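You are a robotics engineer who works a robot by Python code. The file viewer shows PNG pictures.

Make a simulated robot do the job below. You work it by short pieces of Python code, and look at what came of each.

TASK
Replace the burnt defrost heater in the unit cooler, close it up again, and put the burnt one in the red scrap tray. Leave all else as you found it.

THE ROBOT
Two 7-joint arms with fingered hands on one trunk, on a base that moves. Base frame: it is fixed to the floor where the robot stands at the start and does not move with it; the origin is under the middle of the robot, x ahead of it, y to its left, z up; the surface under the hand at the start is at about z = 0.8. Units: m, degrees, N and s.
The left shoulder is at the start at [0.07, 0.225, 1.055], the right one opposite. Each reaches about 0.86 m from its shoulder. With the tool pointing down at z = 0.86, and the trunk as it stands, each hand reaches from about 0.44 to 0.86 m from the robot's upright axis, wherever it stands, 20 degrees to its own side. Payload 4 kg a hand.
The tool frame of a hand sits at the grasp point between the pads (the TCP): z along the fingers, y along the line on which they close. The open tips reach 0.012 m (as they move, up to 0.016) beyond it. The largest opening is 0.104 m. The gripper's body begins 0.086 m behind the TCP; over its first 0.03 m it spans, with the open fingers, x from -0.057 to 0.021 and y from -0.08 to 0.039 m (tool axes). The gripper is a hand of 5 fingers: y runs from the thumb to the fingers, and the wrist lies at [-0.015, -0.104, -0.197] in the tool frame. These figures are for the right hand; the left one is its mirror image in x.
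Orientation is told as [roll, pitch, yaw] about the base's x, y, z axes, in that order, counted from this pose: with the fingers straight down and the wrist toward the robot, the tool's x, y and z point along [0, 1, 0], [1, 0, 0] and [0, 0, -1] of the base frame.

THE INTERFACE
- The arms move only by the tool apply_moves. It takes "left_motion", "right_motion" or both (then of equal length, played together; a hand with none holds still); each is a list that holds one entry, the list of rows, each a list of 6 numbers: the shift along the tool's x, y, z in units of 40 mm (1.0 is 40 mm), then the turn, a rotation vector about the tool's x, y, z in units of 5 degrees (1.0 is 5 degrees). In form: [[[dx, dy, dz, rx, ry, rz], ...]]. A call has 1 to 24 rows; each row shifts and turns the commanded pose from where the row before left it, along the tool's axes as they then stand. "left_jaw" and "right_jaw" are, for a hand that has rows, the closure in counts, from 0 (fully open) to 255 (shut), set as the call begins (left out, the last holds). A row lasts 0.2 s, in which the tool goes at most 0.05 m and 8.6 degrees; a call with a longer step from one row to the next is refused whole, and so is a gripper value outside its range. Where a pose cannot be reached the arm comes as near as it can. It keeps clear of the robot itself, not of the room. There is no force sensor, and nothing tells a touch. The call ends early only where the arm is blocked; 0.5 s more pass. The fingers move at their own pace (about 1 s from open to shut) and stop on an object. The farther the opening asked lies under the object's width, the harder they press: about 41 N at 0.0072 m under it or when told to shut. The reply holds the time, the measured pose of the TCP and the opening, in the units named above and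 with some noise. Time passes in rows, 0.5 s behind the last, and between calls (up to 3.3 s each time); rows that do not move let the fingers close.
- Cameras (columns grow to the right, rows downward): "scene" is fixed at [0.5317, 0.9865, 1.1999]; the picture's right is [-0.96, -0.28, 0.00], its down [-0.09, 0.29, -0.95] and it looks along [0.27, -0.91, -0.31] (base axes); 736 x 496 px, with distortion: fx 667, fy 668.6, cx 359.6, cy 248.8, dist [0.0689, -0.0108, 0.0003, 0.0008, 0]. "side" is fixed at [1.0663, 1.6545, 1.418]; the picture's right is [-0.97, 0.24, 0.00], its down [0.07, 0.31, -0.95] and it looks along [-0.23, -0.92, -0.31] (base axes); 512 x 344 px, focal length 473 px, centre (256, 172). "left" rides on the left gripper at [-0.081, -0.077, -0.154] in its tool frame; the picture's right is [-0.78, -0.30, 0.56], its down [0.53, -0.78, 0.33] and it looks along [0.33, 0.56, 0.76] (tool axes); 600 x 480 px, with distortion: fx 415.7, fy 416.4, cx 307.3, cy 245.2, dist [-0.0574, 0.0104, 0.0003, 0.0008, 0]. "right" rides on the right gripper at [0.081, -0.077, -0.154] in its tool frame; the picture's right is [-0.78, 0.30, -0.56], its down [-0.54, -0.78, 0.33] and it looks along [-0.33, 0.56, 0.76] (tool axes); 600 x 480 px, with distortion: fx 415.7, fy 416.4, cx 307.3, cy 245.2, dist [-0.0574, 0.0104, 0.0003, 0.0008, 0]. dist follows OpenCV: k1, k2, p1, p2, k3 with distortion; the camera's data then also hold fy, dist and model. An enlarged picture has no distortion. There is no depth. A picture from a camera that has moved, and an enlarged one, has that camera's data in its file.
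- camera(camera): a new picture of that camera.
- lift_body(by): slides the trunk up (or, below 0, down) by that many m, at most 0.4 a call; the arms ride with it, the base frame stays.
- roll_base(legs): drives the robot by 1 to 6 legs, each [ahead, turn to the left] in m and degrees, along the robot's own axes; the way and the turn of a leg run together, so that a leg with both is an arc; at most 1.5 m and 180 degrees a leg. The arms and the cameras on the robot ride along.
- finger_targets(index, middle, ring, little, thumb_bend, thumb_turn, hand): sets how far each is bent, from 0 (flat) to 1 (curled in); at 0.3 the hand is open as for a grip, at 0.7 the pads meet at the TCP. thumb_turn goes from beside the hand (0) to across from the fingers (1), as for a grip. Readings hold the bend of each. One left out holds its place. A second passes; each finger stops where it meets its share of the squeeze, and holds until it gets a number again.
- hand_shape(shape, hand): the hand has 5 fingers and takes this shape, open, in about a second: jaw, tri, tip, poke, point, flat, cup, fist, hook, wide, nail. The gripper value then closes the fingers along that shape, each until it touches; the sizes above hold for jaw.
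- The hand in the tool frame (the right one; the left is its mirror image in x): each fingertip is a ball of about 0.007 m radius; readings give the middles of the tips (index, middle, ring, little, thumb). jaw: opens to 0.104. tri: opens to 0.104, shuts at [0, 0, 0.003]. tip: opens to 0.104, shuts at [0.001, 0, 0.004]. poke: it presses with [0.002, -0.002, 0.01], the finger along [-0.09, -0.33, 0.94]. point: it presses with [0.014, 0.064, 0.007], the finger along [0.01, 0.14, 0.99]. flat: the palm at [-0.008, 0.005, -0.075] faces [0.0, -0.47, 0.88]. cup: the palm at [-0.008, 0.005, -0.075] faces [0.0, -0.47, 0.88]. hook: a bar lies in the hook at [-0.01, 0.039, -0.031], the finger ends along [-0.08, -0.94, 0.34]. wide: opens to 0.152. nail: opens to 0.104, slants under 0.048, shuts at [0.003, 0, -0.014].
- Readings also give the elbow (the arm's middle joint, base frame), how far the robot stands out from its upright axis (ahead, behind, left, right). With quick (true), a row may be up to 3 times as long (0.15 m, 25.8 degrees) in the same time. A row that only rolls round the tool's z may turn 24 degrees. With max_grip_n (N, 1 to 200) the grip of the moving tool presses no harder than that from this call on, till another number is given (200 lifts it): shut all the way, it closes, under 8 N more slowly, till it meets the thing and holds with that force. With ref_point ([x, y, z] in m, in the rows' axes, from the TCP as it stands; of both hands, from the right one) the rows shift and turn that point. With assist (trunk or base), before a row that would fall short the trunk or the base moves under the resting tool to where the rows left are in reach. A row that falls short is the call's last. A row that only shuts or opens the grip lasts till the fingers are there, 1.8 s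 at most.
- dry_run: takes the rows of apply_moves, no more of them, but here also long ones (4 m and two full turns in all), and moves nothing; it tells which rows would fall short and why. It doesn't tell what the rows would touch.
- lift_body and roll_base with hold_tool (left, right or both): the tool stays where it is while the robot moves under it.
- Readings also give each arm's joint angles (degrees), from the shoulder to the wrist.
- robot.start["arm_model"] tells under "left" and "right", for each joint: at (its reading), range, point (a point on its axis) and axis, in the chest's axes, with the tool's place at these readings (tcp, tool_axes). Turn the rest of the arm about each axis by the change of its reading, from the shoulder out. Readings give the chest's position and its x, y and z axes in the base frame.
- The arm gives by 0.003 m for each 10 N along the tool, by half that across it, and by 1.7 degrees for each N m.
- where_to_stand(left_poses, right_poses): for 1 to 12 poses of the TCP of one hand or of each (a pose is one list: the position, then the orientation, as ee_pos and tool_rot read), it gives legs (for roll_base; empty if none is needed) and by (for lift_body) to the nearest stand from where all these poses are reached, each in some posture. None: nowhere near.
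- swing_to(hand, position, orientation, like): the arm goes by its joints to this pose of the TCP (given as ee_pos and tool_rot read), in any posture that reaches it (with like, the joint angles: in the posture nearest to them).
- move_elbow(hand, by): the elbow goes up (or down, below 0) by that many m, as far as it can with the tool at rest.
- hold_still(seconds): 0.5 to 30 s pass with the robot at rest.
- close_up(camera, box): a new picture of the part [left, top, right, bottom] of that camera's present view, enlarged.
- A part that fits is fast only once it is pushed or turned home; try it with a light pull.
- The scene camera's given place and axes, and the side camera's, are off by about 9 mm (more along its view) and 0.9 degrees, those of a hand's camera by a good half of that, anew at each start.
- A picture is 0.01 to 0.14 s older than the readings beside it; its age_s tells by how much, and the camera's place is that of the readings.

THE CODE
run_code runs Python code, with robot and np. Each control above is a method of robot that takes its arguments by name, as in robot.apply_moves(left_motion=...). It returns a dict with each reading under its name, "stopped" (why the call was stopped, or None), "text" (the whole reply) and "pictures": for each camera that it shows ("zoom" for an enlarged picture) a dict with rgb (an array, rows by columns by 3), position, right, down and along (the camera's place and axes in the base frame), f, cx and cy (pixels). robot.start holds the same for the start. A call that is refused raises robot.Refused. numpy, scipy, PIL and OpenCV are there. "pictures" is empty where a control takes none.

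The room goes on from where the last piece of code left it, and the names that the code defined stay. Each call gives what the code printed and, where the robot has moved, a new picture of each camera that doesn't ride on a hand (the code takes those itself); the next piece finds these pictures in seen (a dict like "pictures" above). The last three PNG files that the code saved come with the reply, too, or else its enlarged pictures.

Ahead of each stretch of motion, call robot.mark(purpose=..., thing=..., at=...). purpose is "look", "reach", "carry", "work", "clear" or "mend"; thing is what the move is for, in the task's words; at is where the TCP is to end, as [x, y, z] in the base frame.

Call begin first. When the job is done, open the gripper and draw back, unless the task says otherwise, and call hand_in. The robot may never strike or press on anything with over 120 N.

Request:
begin()

```text
The code runs in /workdir/runs/start0.
t: 0.0
left_ee_pos: [0.4726, 0.1014, 1.0304]
left_tool_rot: [0.0, -0.1, 0.0]
left_finger_gap: 0.1037
left_shape: jaw
left_bend: [0.3, 0.3, 0.3, 0.3, 0.3, 0.97]
left_fingertips: [[-0.0063, 0.0578, 0.0032], [0.011, 0.0588, 0.0043], [0.0277, 0.0604, 0.0008], [0.0429, 0.0558, -0.019], [0.0002, -0.0589, 0.0024]]
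left_joint angles: [90.1, 31.1, -55.1, 118.6, 67.0, -115.2, 72.6]
left_elbow: [0.3595, 0.3791, 1.0681]
right_ee_pos: [0.42, -0.2407, 0.9997]
right_tool_rot: [0.1, 0.0, -0.1]
right_finger_gap: 0.1035
right_shape: jaw
right_bend: [0.3, 0.3, 0.3, 0.3, 0.3, 0.97]
right_fingertips: [[0.006, 0.0578, 0.0028], [-0.0116, 0.0586, 0.004], [-0.0276, 0.0589, 0.0006], [-0.0429, 0.0575, -0.0188], [0.0003, -0.0592, 0.0019]]
right_joint angles: [78.4, 61.3, -42.5, 134.5, 76.3, -106.5, 61.9]
right_elbow: [0.2414, -0.5082, 1.0328]
trunk travel left (down, up): [-0.55, 0.39]
robot x, y, heading: [0.0022, 0.0023, 0.1]
stands out: [0.548, 0.27, 0.457, 0.584]
chest position: [0.0001, 0.0002, 1.0556]
chest axes: [[1.0, 0.0, -0.0002], [0.0, 1.0, 0.0001], [0.0002, -0.0001, 1.0]]
at 0 s; pictures: scene, side
```

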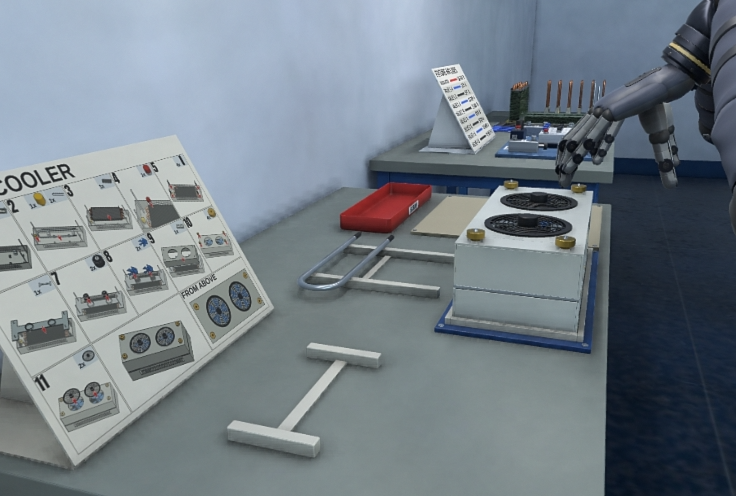

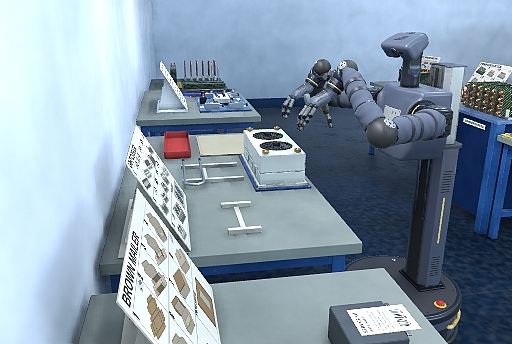

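```python
import numpy as np, cv2
from PIL import Image
print(robot.start.keys())
print(robot.start['arm_model'])
def save(p,name):
    Image.fromarray(np.asarray(p['rgb']).astype(np.uint8)).save(name)
r=robot.close_up(camera='scene',box=[0,120,290,480]); save(r['pictures']['zoom'],'z1.png'); print({k:v for k,v in r['pictures']['zoom'].items() if k!='rgb'}, r['pictures']['zoom']['rgb'].shape)
r=robot.camera(camera='left'); save(r['pictures']['left'],'l.png'); print({k:v for k,v in r['pictures']['left'].items() if k!='rgb'})
r=robot.camera(camera='right'); save(r['pictures']['right'],'r.png'); print(r['text'])
```

```text
dict_keys(['stopped', 'text', 't', 'left_ee_pos', 'left_tool_rot', 'left_finger_gap', 'left_shape', 'left_bend', 'left_fingertips', 'left_joint angles', 'left_elbow', 'right_ee_pos', 'right_tool_rot', 'right_finger_gap', 'right_shape', 'right_bend', 'right_fingertips', 'right_joint angles', 'right_elbow', 'trunk travel left (down, up)', 'robot x, y, heading', 'stands out', 'chest position', 'chest axes', 'pictures', 'arm_model'])
{'left': {'at': [90.11, 31.05, -55.1, 118.64, 66.99, -115.17, 72.65], 'range': [[-66.0, 170.0], [-23.0, 147.0], [-147.0, 147.0], [2.0, 144.0], [-164.0, 164.0], [-115.0, 115.0], [-172.0, 172.0]], 'point': [[0.0698, 0.1551, 0.0001], [0.0698, 0.2251, 0.0001], [0.1546, 0.2761, 0.0002], [0.361, 0.3812, 0.0121], [0.3761, 0.2979, 0.0674], [0.3676, 0.1158, 0.1733], [0.4007, 0.1158, 0.1294]], 'axis': [[0.0, -1.0, 0.0001], [-0.002, 0.0001, 1.0], [-0.8567, -0.5158, -0.0017], [0.2968, -0.4902, -0.8195], [0.0403, 0.8638, -0.5021], [-0.7621, -0.2984, -0.5746], [-0.602, 0.0, 0.7985]], 'slides': [False, False, False, False, False, False, False], 'tcp': [0.472, 0.1008, -0.024], 'tool_axes': [[-0.0001, 1.0, 0.0], [1.0, 0.0001, 0.0002], [0.0002,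 0.0, -1.0]]}, 'right': {'at': [78.41, 61.31, -42.47, 134.5, 76.34, -106.52, 61.94], 'range': [[-66.0, 170.0], [-23.0, 147.0], [-147.0, 147.0], [2.0, 144.0], [-164.0, 164.0], [-115.0, 115.0], [-172.0, 172.0]], 'point': [[0.0698, -0.1549, 0.0001], [0.0698, -0.2249, 0.0001], [0.1164, -0.3118, -0.0094], [0.2396, -0.5079, -0.0196], [0.2753, -0.432, 0.0369], [0.3153, -0.2536, 0.1419], [0.3484, -0.2537, 0.0979]], 'axis': [[0.0, -1.0, 0.0001], [-0.2007, -0.0001, -0.9796], [0.4703, -0.8772, -0.0963], [-0.4984, -0.3541, 0.7914], [0.1898, 0.8461, 0.4981], [0.7044, -0.4707, 0.5313], [0.6018, -0.0009, -0.7987]], 'slides': [False, False, False, False, False, False, False], 'tcp': [0.4198, -0.2388, -0.0554], 'tool_axes': [[0.0009, 1.0, -0.0005], [1.0, -0.0009, -0.0001], [-0.0001, -0.0005, -1.0]]}}
{'position': array([0.5317, 0.9865, 1.1999]), 'right': array([-0.9595, -0.2817,  0.    ]), 'down': array([-0.0866,  0.2949, -0.9516]), 'along': array([ 0.268 , -0.9131, -0.3074]), 'f': 933.4, 'cx': 520.9, 'cy': 179.2, 'age_s': 0.129} (499, 736, 3)
{'position': array([0.3954, 0.0195, 1.1848]), 'right': array([-0.2953, -0.7767, -0.5564]), 'down': array([-0.7775,  0.5338, -0.3324]), 'along': array([ 0.5552,  0.3345, -0.7616]), 'f': 415.7, 'cx': 307.3, 'cy': 245.2, 'fy': 416.4, 'dist': array([-0.0574,  0.0104,  0.0003,  0.0008,  0.    ]), 'model': 'radial', 'age_s': 0.123}
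taken
at 0 s; pictures: z1.png, l.png, r.png
```

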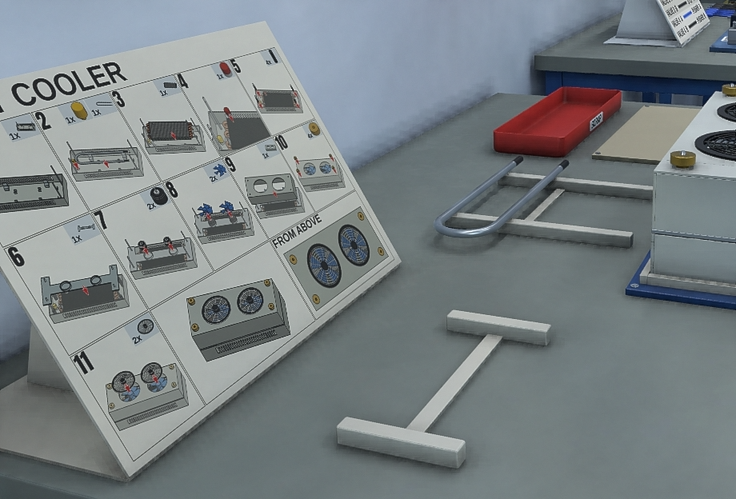

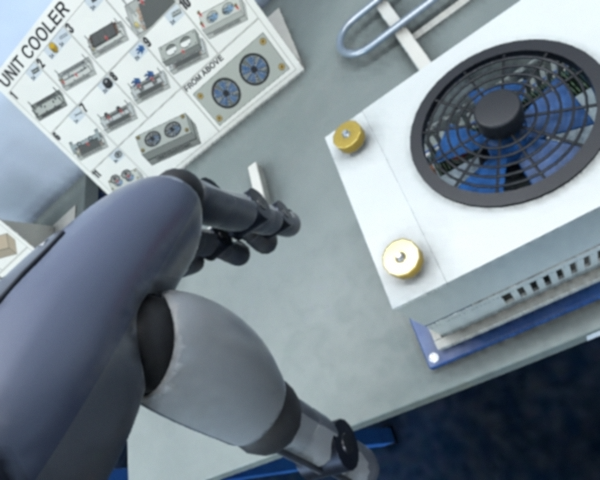

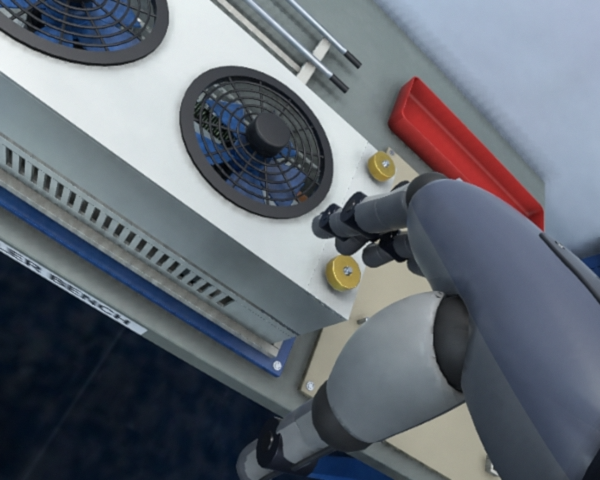

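```python
def zoom(cam,box,name):
    r=robot.close_up(camera=cam,box=box); p=r['pictures']['zoom']; save(p,name); return p
zoom('scene',[0,170,120,290],'z1.png')
zoom('scene',[100,140,240,280],'z2.png')
zoom('scene',[0,260,140,440],'z3.png')
```

```text
at 0 s; pictures: z1.png, z2.png, z3.png
```

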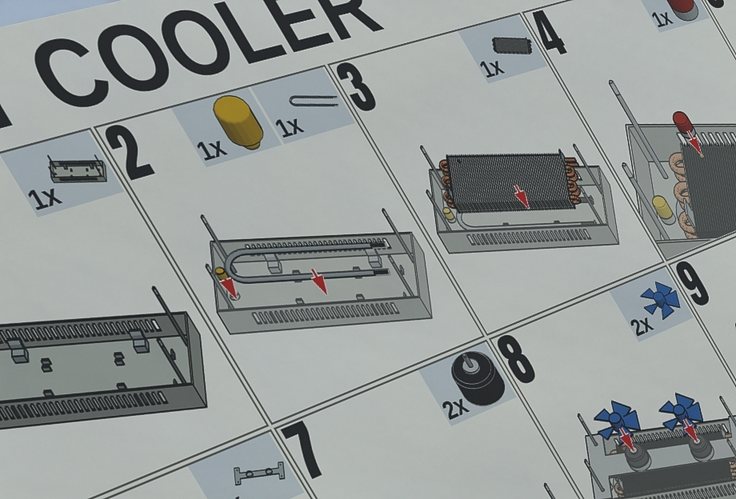

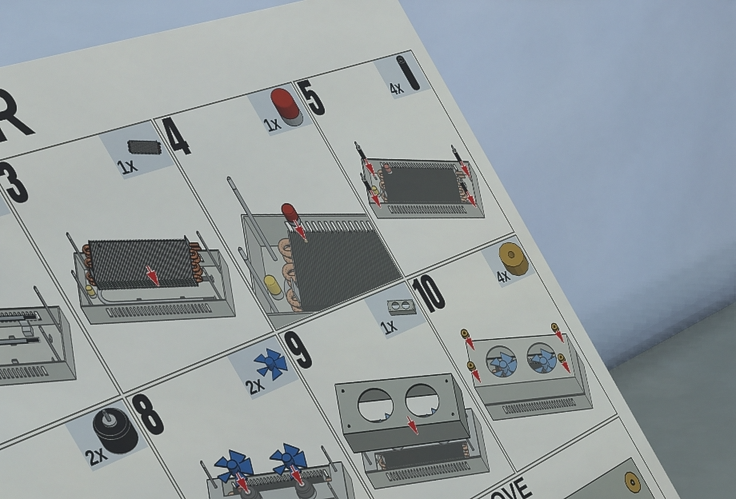

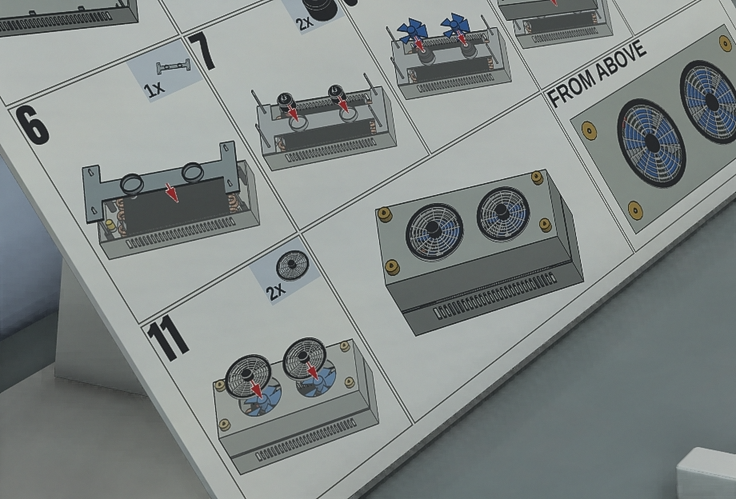

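```python
zoom('left',[0,10,140,130],'z1.png')
zoom('left',[100,0,260,110],'z2.png')
zoom('left',[50,70,210,200],'z3.png')
```

```text
at 0 s; pictures: z1.png, z2.png, z3.png
```

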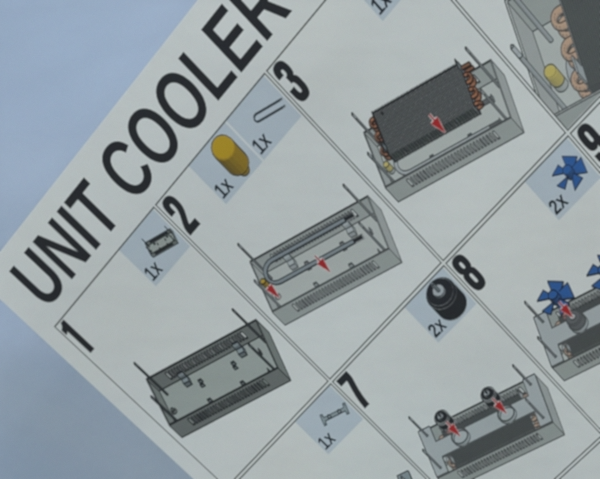

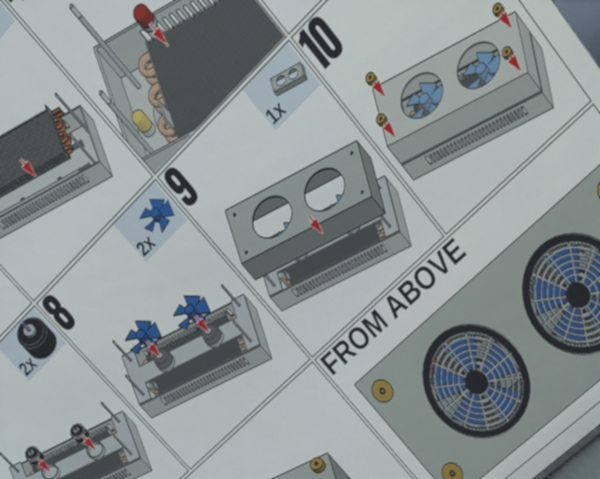

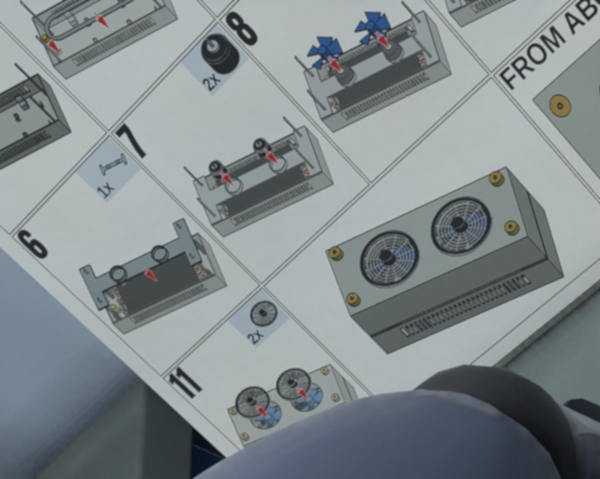

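```python
zoom('scene',[420,160,620,360],'z1.png')
zoom('scene',[280,170,480,310],'z2.png')
zoom('side',[140,110,330,250],'z3.png')
```

```text
at 0 s; pictures: z1.png, z2.png, z3.png
```

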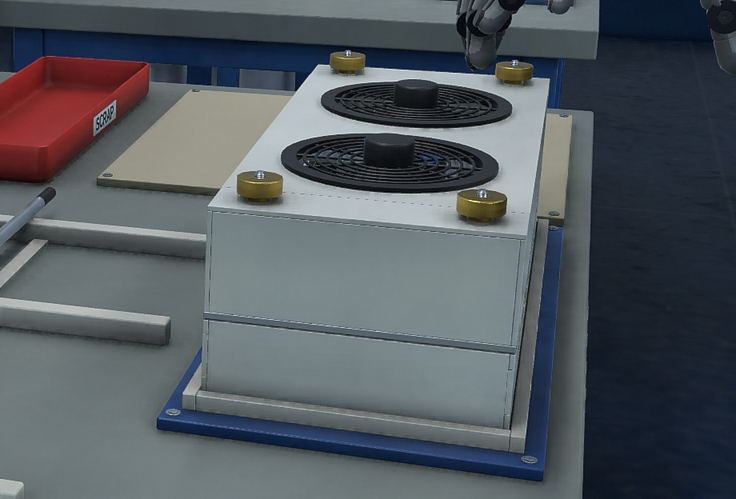

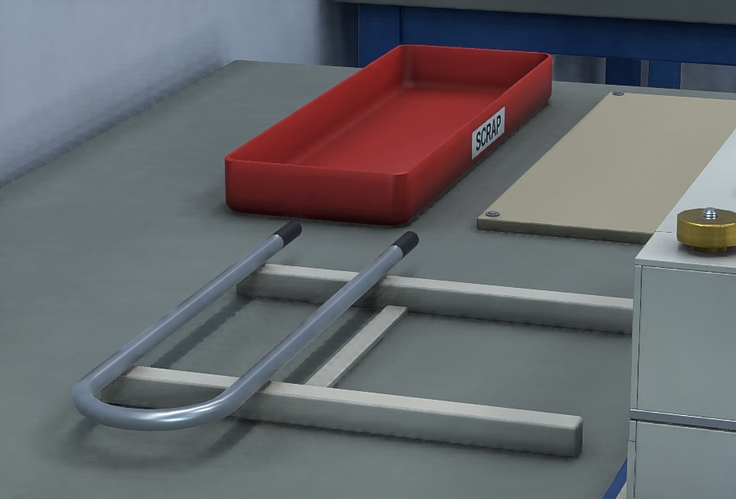

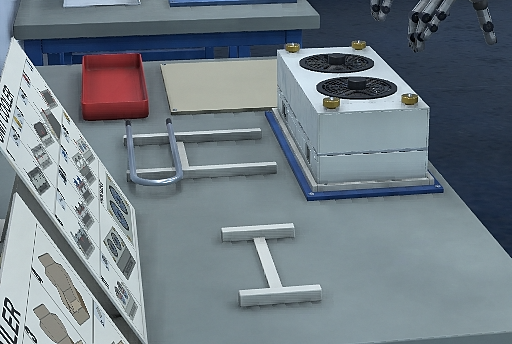

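```python
zoom('scene',[15,205,95,260],'z1.png')
zoom('scene',[70,185,180,245],'z2.png')
zoom('scene',[0,300,90,360],'z3.png')
```

```text
at 0 s; pictures: z1.png, z2.png, z3.png
```

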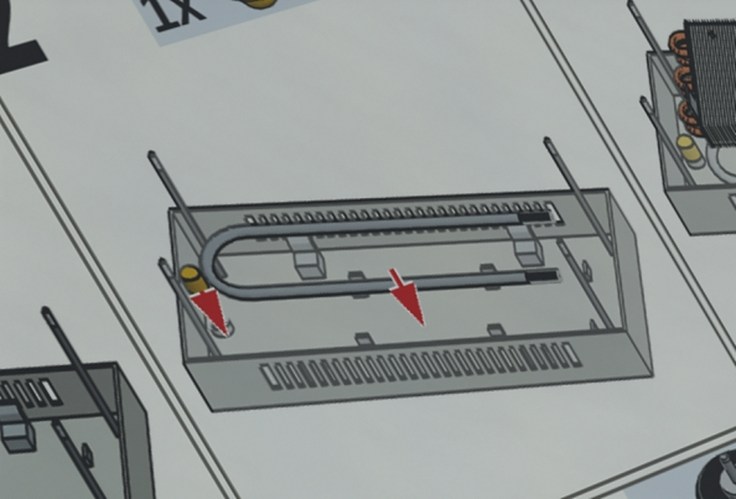

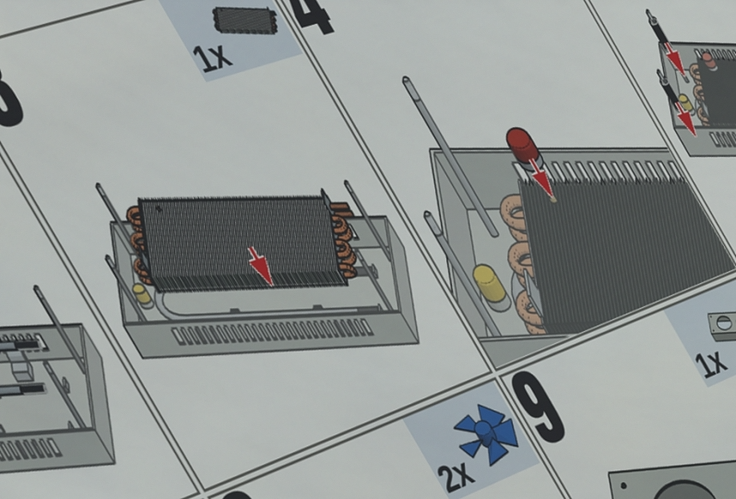

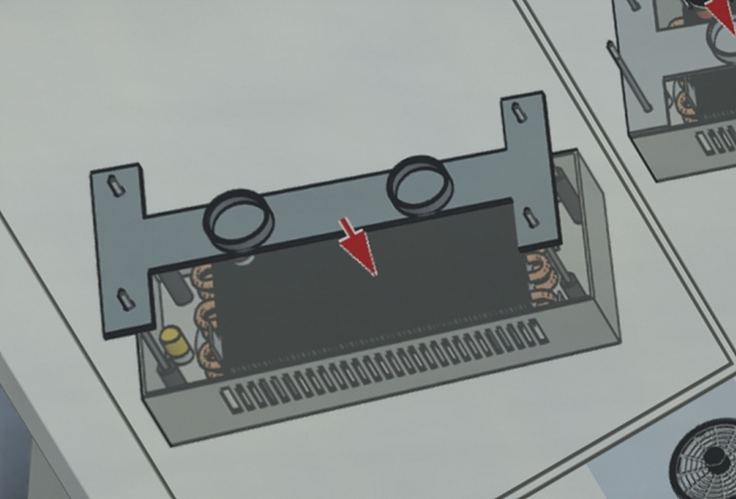

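```python
from scipy.spatial.transform import Rotation as Rot
from scipy.optimize import least_squares
import pickle, os
def camR(p): return np.array([p['right'],p['down'],p['along']],float)  # rows
def K(p): return np.array([[p['f'],0,p['cx']],[0,p.get('fy',p['f']),p['cy']],[0,0,1.]])
def D(p): return np.array(p.get('dist',np.zeros(5)),float) if p.get('dist',None) is not None else np.zeros(5)
def proj(p,P):
    P=np.atleast_2d(np.array(P,float)); X=(P-np.array(p['position']))@camR(p).T
    uv,_=cv2.projectPoints(X.reshape(-1,1,3),np.zeros(3),np.zeros(3),K(p),D(p)); return uv.reshape(-1,2)
def ray(p,uv):
    n=cv2.undistortPoints(np.array(uv,float).reshape(-1,1,2),K(p),D(p)).reshape(-1,2)
    d=np.c_[n,np.ones(len(n))]@camR(p); return d/np.linalg.norm(d,axis=1)[:,None]
def onz(p,uv,z):
    d=ray(p,uv); o=np.array(p['position']); t=(z-o[2])/d[:,2]; return o+d*t[:,None]
def tri(obs):
    A=np.zeros((3,3)); b=np.zeros(3)
    for p,uv in obs:
        d=ray(p,uv)[0]; M=np.eye(3)-np.outer(d,d); A+=M; b+=M@np.array(p['position'])
    X=np.linalg.solve(A,b)
    return X,[np.round(proj(p,X)[0]-uv,1) for p,uv in obs]
np.set_printoptions(precision=4,suppress=True,linewidth=160)
L0=robot.camera(camera='left')['pictures']['left']; R0=robot.camera(camera='right')['pictures']['right']
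S0=robot.start['pictures']['scene']; D0=robot.start['pictures']['side']
print({k:v for k,v in S0.items() if k!='rgb'})
zl=zoom('left',[300,90,500,300],'z1.png')
zr=zoom('right',[250,130,450,330],'z2.png')
zs=zoom('scene',[450,170,600,270],'z3.png')
for p in (zl,zr,zs): print({k:v for k,v in p.items() if k!='rgb'},p['rgb'].shape)
```

```text
{'position': array([0.5317, 0.9865, 1.1999]), 'right': array([-0.9595, -0.2817,  0.    ]), 'down': array([-0.0866,  0.2949, -0.9516]), 'along': array([ 0.268 , -0.9131, -0.3074]), 'f': 667.0, 'cx': 359.6, 'cy': 248.8, 'fy': 668.6, 'dist': array([ 0.0689, -0.0108,  0.0003,  0.0008,  0.    ]), 'model': 'radial', 'age_s': 0.129}
{'position': array([0.3954, 0.0195, 1.1848]), 'right': array([-0.2953, -0.7767, -0.5564]), 'down': array([-0.7775,  0.5338, -0.3324]), 'along': array([ 0.5552,  0.3345, -0.7616]), 'f': 932.6, 'cx': 88.0, 'cy': 354.4, 'age_s': 0.123} (479, 600, 3)
{'position': array([ 0.3421, -0.1572,  1.1529]), 'right': array([ 0.2955, -0.7754,  0.5581]), 'down': array([-0.7767, -0.5351, -0.3323]), 'along': array([ 0.5563, -0.3354, -0.7603]), 'f': 987.0, 'cx': 197.1, 'cy': 276.0, 'age_s': 0.108} (479, 600, 3)
{'position': array([0.5317, 0.9865, 1.1999]), 'right': array([-0.9595, -0.2817,  0.    ]), 'down': array([-0.0866,  0.2949, -0.9516]), 'along': array([ 0.268 , -0.9131, -0.3074]), 'f': 3318.6, 'cx': -448.7, 'cy': 392.1, 'age_s': 0.129} (499, 736, 3)
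at 0 s; pictures: z1.png, z2.png, z3.png
```

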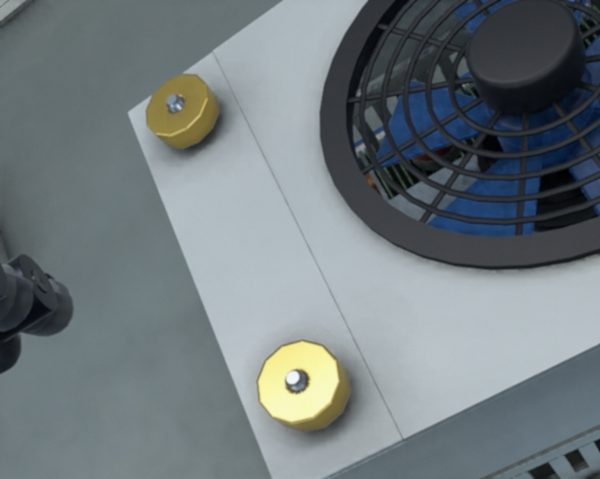

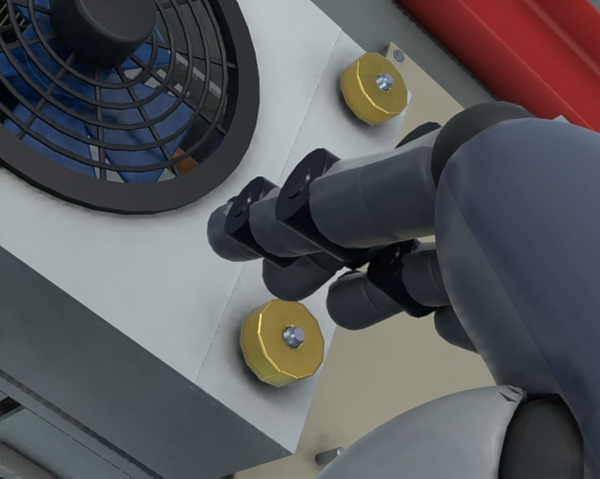

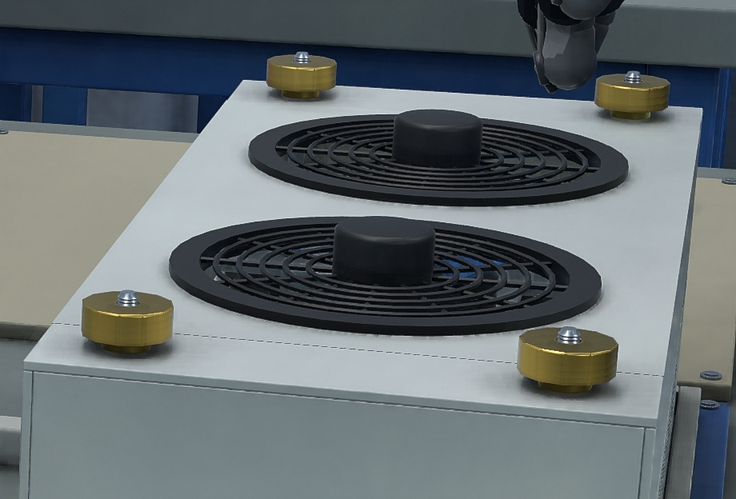

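```python
zd=zoom('side',[235,120,320,177],'z1.png')
print({k:v for k,v in zd.items() if k!='rgb'})
print('far-left',tri([(zl,[173,101]),(zs,[127,293])]))
print('near-left',tri([(zl,[293,378]),(zs,[568,329])]))
print('far-right',tri([(zr,[386,81]),(zs,[302,54])]))
print('near-right',tri([(zr,[297,336]),(zs,[633,73])]))
```

```text
{'position': array([1.0663, 1.6545, 1.418 ]), 'right': array([-0.9713,  0.2378,  0.    ]), 'down': array([ 0.0749,  0.3058, -0.9491]), 'along': array([-0.2257, -0.9219, -0.3148]), 'f': 2846.5, 'cx': 126.5, 'cy': 313.6, 'age_s': 0.112}
far-left (array([0.6363, 0.06  , 0.9392]), [array([10.2, 18.9]), array([-17. , -19.8])])
near-left (array([0.5163, 0.0687, 0.9394]), [array([10.9, 24.2]), array([-24.3, -14.6])])
far-right (array([ 0.6111, -0.2908,  0.9384]), [array([-13.8,  12.3]), array([ -8.4, -14.6])])
near-right (array([ 0.4923, -0.2849,  0.9392]), [array([-17.5,  17.4]), array([-13.8, -13.8])])
at 0 s; pictures: z1.png
```

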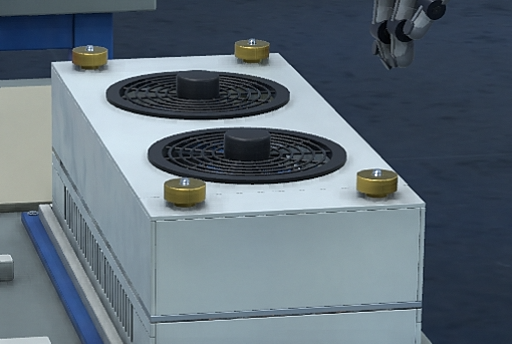

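```python
def ortho(p,z,xr=(0.3,1.2),yr=(-0.9,0.8),res=0.002,grid=0.1):
    xs=np.arange(xr[1],xr[0],-res); ys=np.arange(yr[1],yr[0],-res)
    Y,X=np.meshgrid(ys,xs); P=np.c_[X.ravel(),Y.ravel(),np.full(X.size,z)]
    C=(P-np.array(p['position']))@camR(p).T
    x=C[:,0]/C[:,2]; y=C[:,1]/C[:,2]; d=D(p); r2=x*x+y*y
    k=1+d[0]*r2+d[1]*r2**2
    xd=x*k+2*d[2]*x*y+d[3]*(r2+2*x*x); yd=y*k+d[2]*(r2+2*y*y)+2*d[3]*x*y
    u=p['f']*xd+p['cx']; v=p.get('fy',p['f'])*yd+p['cy']
    bad=(C[:,2]<=0.01)|(r2>2.0); u[bad]=-10; v[bad]=-10
    im=cv2.remap(np.ascontiguousarray(p['rgb']).astype(np.uint8),u.reshape(X.shape).astype(np.float32),v.reshape(X.shape).astype(np.float32),cv2.INTER_CUBIC)
    if grid:
        ov=im.copy()
        for gx in np.arange(np.ceil(xr[0]/grid-1e-9),np.floor(xr[1]/grid+1e-9)+1)*grid:
            r=int(round((xr[1]-gx)/res)); cv2.line(ov,(0,r),(im.shape[1],r),(255,255,0),1); cv2.putText(im,'%.2f'%gx,(2,r-2),0,0.4,(255,0,255),1); cv2.putText(ov,'%.2f'%gx,(2,r-2),0,0.4,(255,0,255),1)
        for gy in np.arange(np.ceil(yr[0]/grid-1e-9),np.floor(yr[1]/grid+1e-9)+1)*grid:
            c=int(round((yr[1]-gy)/res)); cv2.line(ov,(c,0),(c,im.shape[0]),(255,255,0),1); cv2.putText(im,'%.2f'%gy,(c+2,12),0,0.4,(255,0,255),1); cv2.putText(ov,'%.2f'%gy,(c+2,12),0,0.4,(255,0,255),1)
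        im=cv2.addWeighted(im,0.7,ov,0.3,0)
    return im
def sv(im,name): Image.fromarray(im).save(name)
sv(np.vstack([ortho(S0,0.8),ortho(D0,0.8)]),'o1.png')
zoom('right',[290,280,600,480],'z2.png')
zoom('scene',[540,170,660,270],'z3.png')
```

```text
at 0 s; pictures: o1.png, z2.png, z3.png
```

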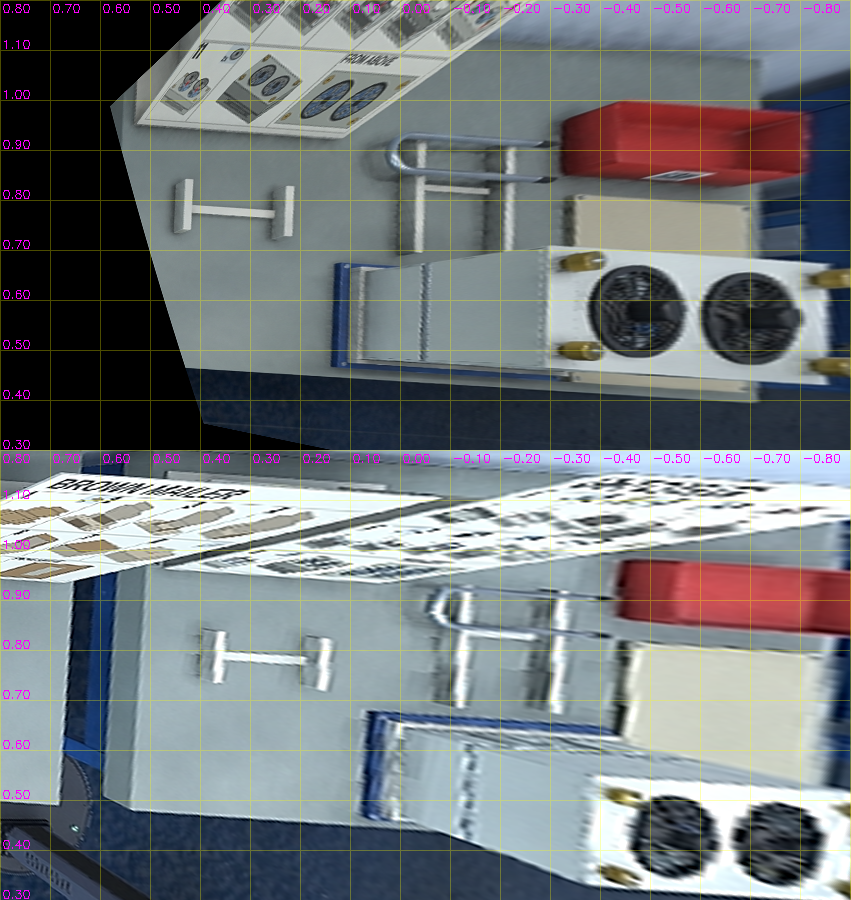

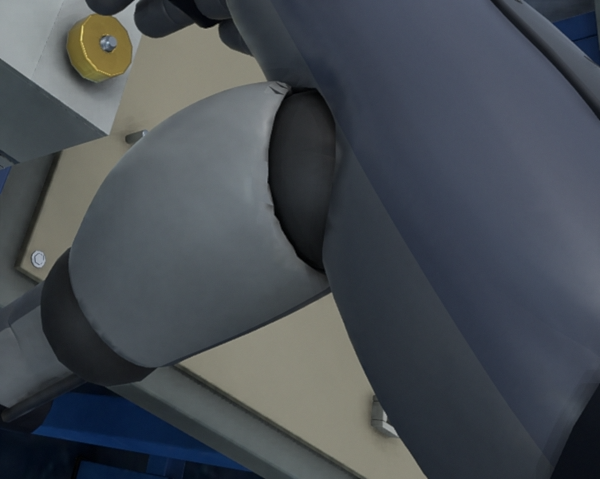

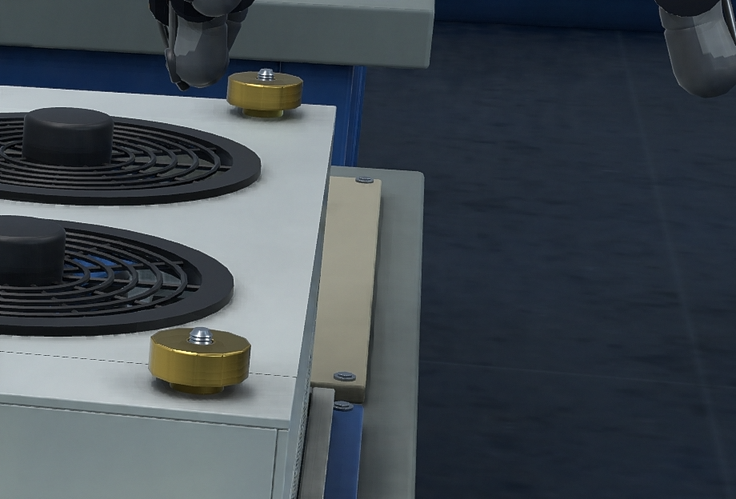

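```python
R_BASE=np.array([[0,1,0],[1,0,0],[0,0,-1.]]).T  # columns tool x,y,z
def toolR(rpy): return Rot.from_euler('xyz',rpy,degrees=True).as_matrix()@R_BASE
def rpy_of(R): return Rot.from_matrix(R@R_BASE.T).as_euler('xyz',degrees=True)
st=robot.start
def tips(st,h): return np.array(st[h+'_ee_pos'])+np.array(st[h+'_fingertips'])@toolR(st[h+'_tool_rot']).T
def overlay(p,pts,rad=0.007,col=(255,0,0)):
    im=np.ascontiguousarray(p['rgb']).astype(np.uint8).copy()
    for P in pts:
        uv=proj(p,P)[0]; dd=np.linalg.norm(P-p['position'])
        cv2.circle(im,(int(uv[0]*16),int(uv[1]*16)),max(16,int(16*p['f']*rad/dd)),col,1,cv2.LINE_AA,4)
    return im
a=zoom('left',[170,170,400,480],'t.png'); b=zoom('right',[220,170,450,480],'t.png'); c=zoom('scene',[540,100,700,200],'t.png')
os.remove('t.png')
sv(overlay(a,tips(st,'left')),'z1.png'); sv(overlay(b,tips(st,'right')),'z2.png'); sv(overlay(c,np.vstack([tips(st,'left'),tips(st,'right')])),'z3.png')
r=robot.camera(camera='left'); print(r.keys())
```

```text
dict_keys(['stopped', 'text', 'taken', 'pictures'])
at 0 s; pictures: z1.png, z2.png, z3.png
```

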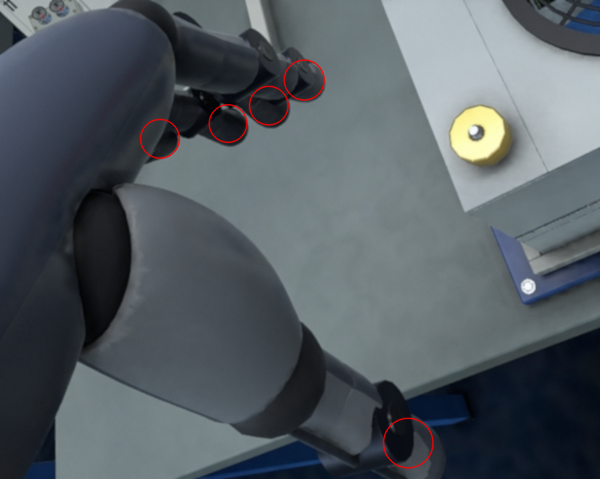

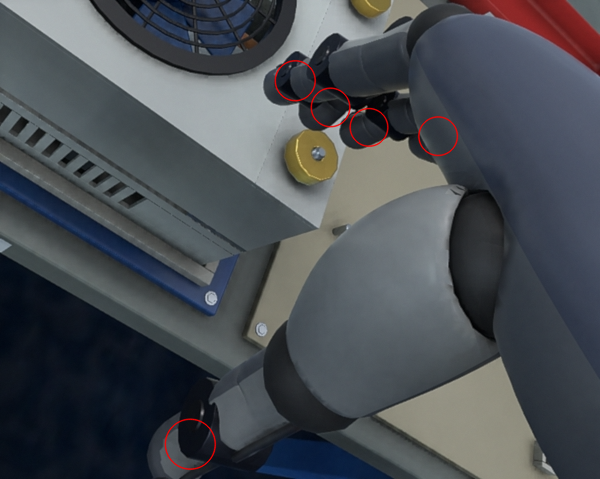

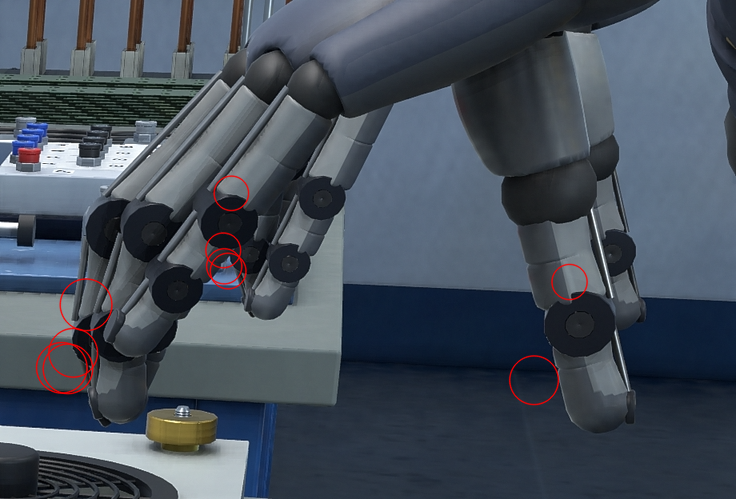

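```python
def zq(cam,box):
    p=robot.close_up(camera=cam,box=box)['pictures']['zoom']; p['cam']=cam; return p
for p,cn in ((zl,'left'),(zr,'right'),(zs,'scene'),(zd,'side'),(a,'left'),(b,'right'),(c,'scene'),(L0,'left'),(R0,'right'),(S0,'scene'),(D0,'side')): p['cam']=cn
za,zb,zc=a,b,c
s1=zq('scene',[420,160,620,360]); s2=zq('scene',[280,170,480,310]); s3=zq('scene',[540,170,660,270]); d1=zq('side',[140,110,330,250])
r1=zq('right',[260,0,440,140]); l1=zq('left',[230,0,480,200]); s4=zq('scene',[210,320,410,470])
save(r1,'z1.png'); save(l1,'z2.png'); save(s4,'z3.png')
```

```text
at 0 s; pictures: z1.png, z2.png, z3.png
```

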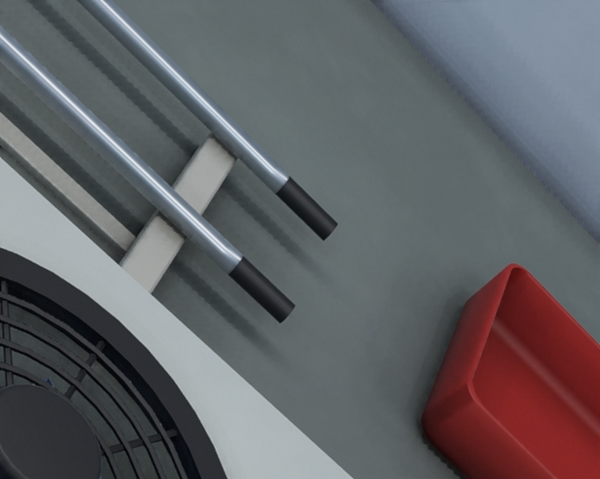

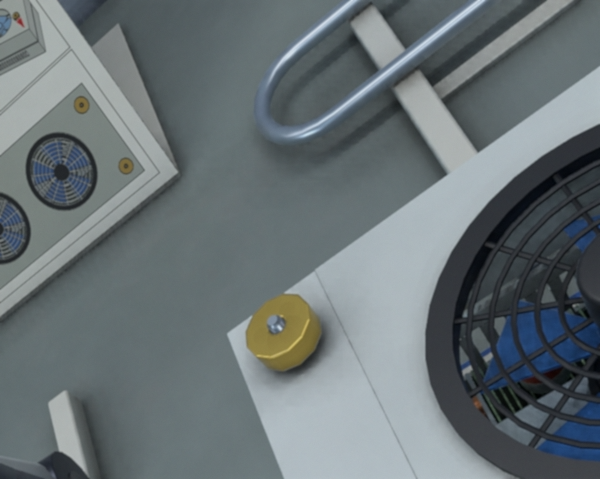

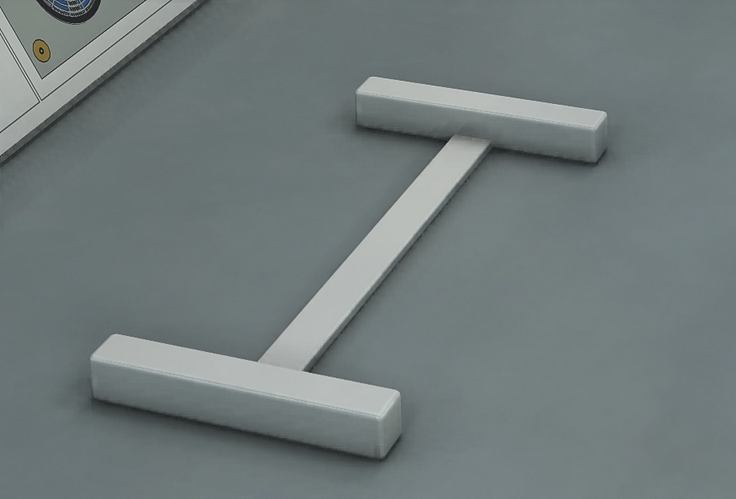

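```python
CAMS=['scene','side','left','right']
CAL={k:np.zeros(6) for k in CAMS}
def cor(p,cal=None):
    x=(cal or CAL)[p['cam']]; Rn=camR(p).T; U,_,Vt=np.linalg.svd(Rn); Rn=U@Vt
    Rt=Rn@Rot.from_rotvec(x[3:]).as_matrix()
    q=dict(p); q['position']=np.array(p['position'])+Rn@x[:3]; q['right'],q['down'],q['along']=Rt.T; return q
OBS=[]; FIX={}
def ob(p,name,uv,s=2.): OBS.append((p,name,np.array(uv,float),s))
for p,dd in [(zl,dict(sFL=(173,101),sNL=(293,378),cFL=(128,112))),
  (zr,dict(sFR=(386,81),sNR=(297,336),cNR=(295,453),bFL=(399,56))),
  (zs,dict(sFL=(127,293),sNL=(568,329),sFR=(302,54),sNR=(633,73),cFL=(24,360),cNL=(657,420),cFR=(244,80),cNR=(702,108))),
  (zd,dict(sFL=(185,181),sNL=(377,171),sFR=(91,47),sNR=(252,42),cFL=(150,217),cNL=(425,204),cFR=(52,62),cNR=(275,53))),
  (za,dict(pNL=(528,287),cNL=(465,211))),(s1,dict(pNL=(530,459),pFL=(173,411),bFL=(107,174),bFR=(196,91))),
  (zb,dict(pNR=(211,298),bNL=(261,329))),(s3,dict(bNL=(344,376),pNR=(343,405),bNR=(364,179))),
  (r1,dict(hF=(283,184),hN=(235,264))),(s2,dict(hF=(280,239),hN=(398,249),bFL=(492,213),bFR=(618,93))),
  (l1,dict(Hfr=(66,390),sFL=(273,322),cFL=(227,334))),(s4,dict(Hfr=(370,76))),
  (d1,dict(pNL=(437,186),pFL=(311,194),bFL=(174,110),bFR=(166,65),Hfr=(220,227)))]:
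    for k,v in dd.items(): ob(p,k,v,2. if p['cam']!='side' else 2.5)
tl=tips(st,'left'); tr=tips(st,'right')
tl=np.array([0.472,0.1010,1.031])+np.array(st['left_fingertips'])@R_BASE.T
tr=np.array([0.42,-0.239,1.0])+np.array(st['right_fingertips'])@R_BASE.T
for i in range(5): FIX['tl%d'%i]=tl[i]; FIX['tr%d'%i]=tr[i]
for p,k,uv,s in [(za,'tl0',(305,81),4),(za,'tl1',(268,107),4),(za,'tl2',(228,126),4),(za,'tl4',(417,453),8),
  (zb,'tr0',(283,85),4),(zb,'tr1',(319,110),4),(zb,'tr2',(360,129),4),(zb,'tr4',(176,452),8),
  (zc,'tl4',(594,404),6),(zc,'tl3',(142,331),6),(zc,'tl1',(122,397),6),(zc,'tr0',(268,298),6),(zc,'tr4',(620,309),6)]: ob(p,k,uv,s)
PTS={}
def BA(extra=None,verbose=True):
    names=sorted({o[1] for o in OBS if o[1] not in FIX})
    for n in names:
        if n not in PTS: PTS[n]=tri([(cor(o[0]),o[2]) for o in OBS if o[1]==n])[0] if sum(o[1]==n for o in OBS)>1 else onz(cor([o for o in OBS if o[1]==n][0][0]),[o for o in OBS if o[1]==n][0][2],0.81)[0]
    x0=np.r_[np.concatenate([CAL[k] for k in CAMS]),np.concatenate([PTS[n] for n in names])]
    groups={}
    for i,o in enumerate(OBS): groups.setdefault(id(o[0]),[]).append(i)
    def unpack(x):
        cal={k:x[6*i:6*i+6] for i,k in enumerate(CAMS)}; P={n:x[24+3*i:27+3*i] for i,n in enumerate(names)}; P.update(FIX); return cal,P
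    def res(x):
        cal,P=unpack(x); out=np.zeros((len(OBS),2))
        for g in groups.values():
            q=cor(OBS[g[0]][0],cal); uv=proj(q,[P[OBS[i][1]] for i in g])
            for j,i in enumerate(g): out[i]=(uv[j]-OBS[i][2])/OBS[i][3]
        pr=[]
        for k in CAMS:
            s=np.array([.005,.005,.008]+[np.radians(.55)]*3)*(1 if k in('scene','side') else .6); pr+=list(cal[k]/s)
        return np.r_[out.ravel(),pr,extra(P) if extra else []]
    sol=least_squares(res,x0,x_scale=1e-3,loss='soft_l1',f_scale=2.)
    cal,P=unpack(sol.x); CAL.update(cal); PTS.update({n:P[n] for n in names})
    rr=sol.fun[:2*len(OBS)].reshape(-1,2)
    if verbose:
        for k in CAMS: print(k,np.round(CAL[k][:3]*1000,1),np.round(np.degrees(CAL[k][3:]),2))
        for n in names: print(n,PTS[n])
    print('rms',np.sqrt((rr**2).mean()),[(OBS[i][0]['cam'],OBS[i][1],np.round(rr[i],1)) for i in range(len(OBS)) if np.abs(rr[i]).max()>2])
def extra(P):
    e=[]
    for grp in (['sFL','sNL','sFR','sNR'],['cFL','cNL','cFR','cNR'],['pNL','pFL','pNR'],['bFL','bFR','bNL','bNR'],['hF','hN']):
        z=np.array([P[n][2] for n in grp]); e+=list((z-z.mean())/0.0003)
    for s in 'sc':
        A,B,C,Dd=[P[s+n] for n in('FL','NL','NR','FR')]
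        e+=list((A+C-B-Dd)[:2]/0.0003); e.append((np.linalg.norm(A-C)-np.linalg.norm(B-Dd))/0.0003)
    return e
BA(extra)
```

```text
scene [-4.8 -2.3 16.1] [ 0.63 -0.28  0.41]
side [ 1.7  3.2 -5.2] [-0.27 -0.17 -0.22]
left [-0.6 -1.4  1.4] [-0.13  0.05 -0.19]
right [ 2.  -2.6 -2. ] [-0.03  0.09  0.24]
Hfr [0.8375 0.2118 0.8145]
bFL [ 0.8236 -0.3862  0.8091]
bFR [ 0.8015 -0.7246  0.8091]
bNL [ 0.4608 -0.3652  0.8091]
bNR [ 0.4401 -0.7082  0.8091]
cFL [0.6693 0.0799 0.9281]
cFR [ 0.6452 -0.319   0.9281]
cNL [0.5005 0.0901 0.928 ]
cNR [ 0.4765 -0.3088  0.9281]
hF [ 0.9162 -0.2527  0.8238]
hN [ 0.8468 -0.2486  0.8237]
pFL [0.6825 0.0962 0.8093]
pNL [0.4889 0.1082 0.8093]
pNR [ 0.4627 -0.3247  0.8093]
sFL [0.6435 0.0598 0.9439]
sFR [ 0.6217 -0.2953  0.9439]
sNL [0.5239 0.0672 0.9441]
sNR [ 0.5022 -0.288   0.944 ]
rms 0.3174670544146131 []
at 0 s; pictures: none, as the robot has not moved
```

```python
import time
STUD={k:PTS['s'+k].copy() for k in('FL','NL','FR','NR')}
q=cor(zs)
for k in ('NL','FL'):
    for z in (0.928,0.930,0.932,0.934,0.936,0.938,0.940,0.942):
        print(k,z,proj(q,[*STUD[k][:2],z])[0], proj(q,[STUD[k][0]-0.014,STUD[k][1],z])[0])
CMD={'left':[np.array([0.472,0.1010,1.031]),R_BASE.copy()],'right':[np.array([0.42,-0.239,1.0]),R_BASE.copy()]}
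def rows_from(p0,R0,poses):
    rows=[]
    for p,R in poses:
        rows.append(list(R0.T@(np.array(p)-p0)/0.04)+list(Rot.from_matrix(R0.T@R).as_rotvec(degrees=True)/5)); p0,R0=np.array(p),R
    return [[float(v) for v in r] for r in rows]
def dry(h,poses):
    r=robot.dry_run(**{h+'_motion':[rows_from(*CMD[h],poses)]}); return r['text']
for h,k in (('left','NL'),('left','FL'),('right','NR'),('right','FR')):
    P=np.array([*STUD[k][:2],0.944])
    for sgn in (1,-1):
        print(h,k,sgn,dry(h,[(P,toolR([0,0,sgn*a])) for a in range(0,181,15)]))
```

```text
NL 0.928 [563.7617 387.1318] [617.5875 391.0781]
NL 0.93 [564.3671 380.1089] [618.231  384.0279]
NL 0.932 [564.9733 373.0767] [618.8754 376.9683]
NL 0.934 [565.5803 366.0353] [619.5206 369.8994]
NL 0.936 [566.1881 358.9846] [620.1667 362.8212]
NL 0.938 [566.7966 351.9246] [620.8136 355.7335]
NL 0.94 [567.406  344.8553] [621.4614 348.6365]
NL 0.942 [568.0162 337.7766] [622.1101 341.5301]
FL 0.928 [125.2983 347.6014] [175.0751 351.2208]
FL 0.93 [125.6021 340.8475] [175.4117 344.4415]
FL 0.932 [125.9063 334.085 ] [175.7486 337.6537]
FL 0.934 [126.2109 327.3141] [176.086  330.8573]
FL 0.936 [126.5158 320.5345] [176.4238 324.0523]
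FL 0.938 [126.8212 313.7464] [176.7621 317.2387]
FL 0.94 [127.1269 306.9497] [177.1007 310.4164]
FL 0.942 [127.433  300.1445] [177.4398 303.5854]
left NL 1 left hand would fall short: row 11, 12, 13 (row 11: joint 3, 7 at its end (1 is at the shoulder); short by 0.001 m and 14.0 degrees; another posture of the arm reaches the last pose; with assist the robot looks for a place from which the rows are in reach)
left fingertips at the last pose, as now bent (base frame): [[0.466, 0.073, 0.941], [0.465, 0.056, 0.94], [0.464, 0.039, 0.944], [0.467, 0.024, 0.963], [0.583, 0.067, 0.942]]
left NL -1 every row is in reach
left fingertips at the last pose, as now bent (base frame): [[0.466, 0.073, 0.941], [0.465, 0.056, 0.94], [0.464, 0.039, 0.944], [0.467, 0.024, 0.963], [0.583, 0.067, 0.942]]
left FL 1 left hand would fall short: row 8, 9, 10, 11, 12, 13 (row 8: joint 6 at its end (1 is at the shoulder); short by 0.0 m and 7.0 degrees; no clear posture reaches the last pose from here; it does with the base 0.2 m ahead and 0.0 to the left; with assist the robot looks for a place from which the rows are in reach)
left fingertips at the last pose, as now bent (base frame): [[0.586, 0.066, 0.941], [0.585, 0.049, 0.94], [0.584, 0.032, 0.944], [0.587, 0.017, 0.963], [0.703, 0.06, 0.942]]
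left FL -1 left hand would fall short: row 9, 10, 11, 12, 13 (row 9: the arm is stretched; short by 0.001 m and 5.0 degrees; no clear posture reaches the last pose from here; it does with the base 0.2 m ahead and 0.0 to the left; with assist the robot looks for a place from which the rows are in reach)
left fingertips at the last pose, as now bent (base frame): [[0.586, 0.066, 0.941], [0.585, 0.049, 0.94], [0.584, 0.032, 0.944], [0.587, 0.017, 0.963], [0.703, 0.06, 0.942]]
right NR 1 every row is in reach
right fingertips at the last pose, as now bent (base frame): [[0.444, -0.294, 0.94], [0.443, -0.277, 0.939], [0.443, -0.26, 0.943], [0.445, -0.245, 0.962], [0.561, -0.288, 0.941]]
right NR -1 right hand would fall short: row 11, 12, 13 (row 11: joint 3, 7 at its end (1 is at the shoulder); short by 0.001 m and 6.0 degrees; another posture of the arm reaches the last pose; with assist the robot looks for a place from which the rows are in reach)
right fingertips at the last pose, as now bent (base frame): [[0.444, -0.294, 0.94], [0.443, -0.277, 0.939], [0.443, -0.26, 0.943], [0.445, -0.245, 0.962], [0.561, -0.288, 0.941]]
right FR 1 right hand would fall short: row 10, 11, 12, 13 (row 10: joint 6 at its end (1 is at the shoulder); short by 0.0 m and 16.0 degrees; no clear posture reaches the last pose from here; it does with the base 0.1 m ahead and 0.0 to the left; it does with the tool turned by [0.0, -30.0, 0.0] degrees about the base axes; with assist the robot looks for a place from which the rows are in reach)
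right fingertips at the last pose, as now bent (base frame): [[0.564, -0.301, 0.94], [0.563, -0.284, 0.939], [0.563, -0.267, 0.943], [0.565, -0.252, 0.962], [0.681, -0.295, 0.941]]
right FR -1 right hand would fall short: row 11, 12, 13 (row 11: joint 3, 6 at its end (1 is at the shoulder); short by 0.001 m and 11.0 degrees; no clear posture reaches the last pose from here; it does with the base 0.1 m ahead and 0.0 to the left; it does with the tool turned by [0.0, -30.0, 0.0] degrees about the base axes; with assist the robot looks for a place from which the rows are in reach)
right fingertips at the last pose, as now bent (base frame): [[0.564, -0.301, 0.94], [0.563, -0.284, 0.939], [0.563, -0.267, 0.943], [0.565, -0.252, 0.962], [0.681, -0.295, 0.941]]
at 0 s; pictures: scene, side
```

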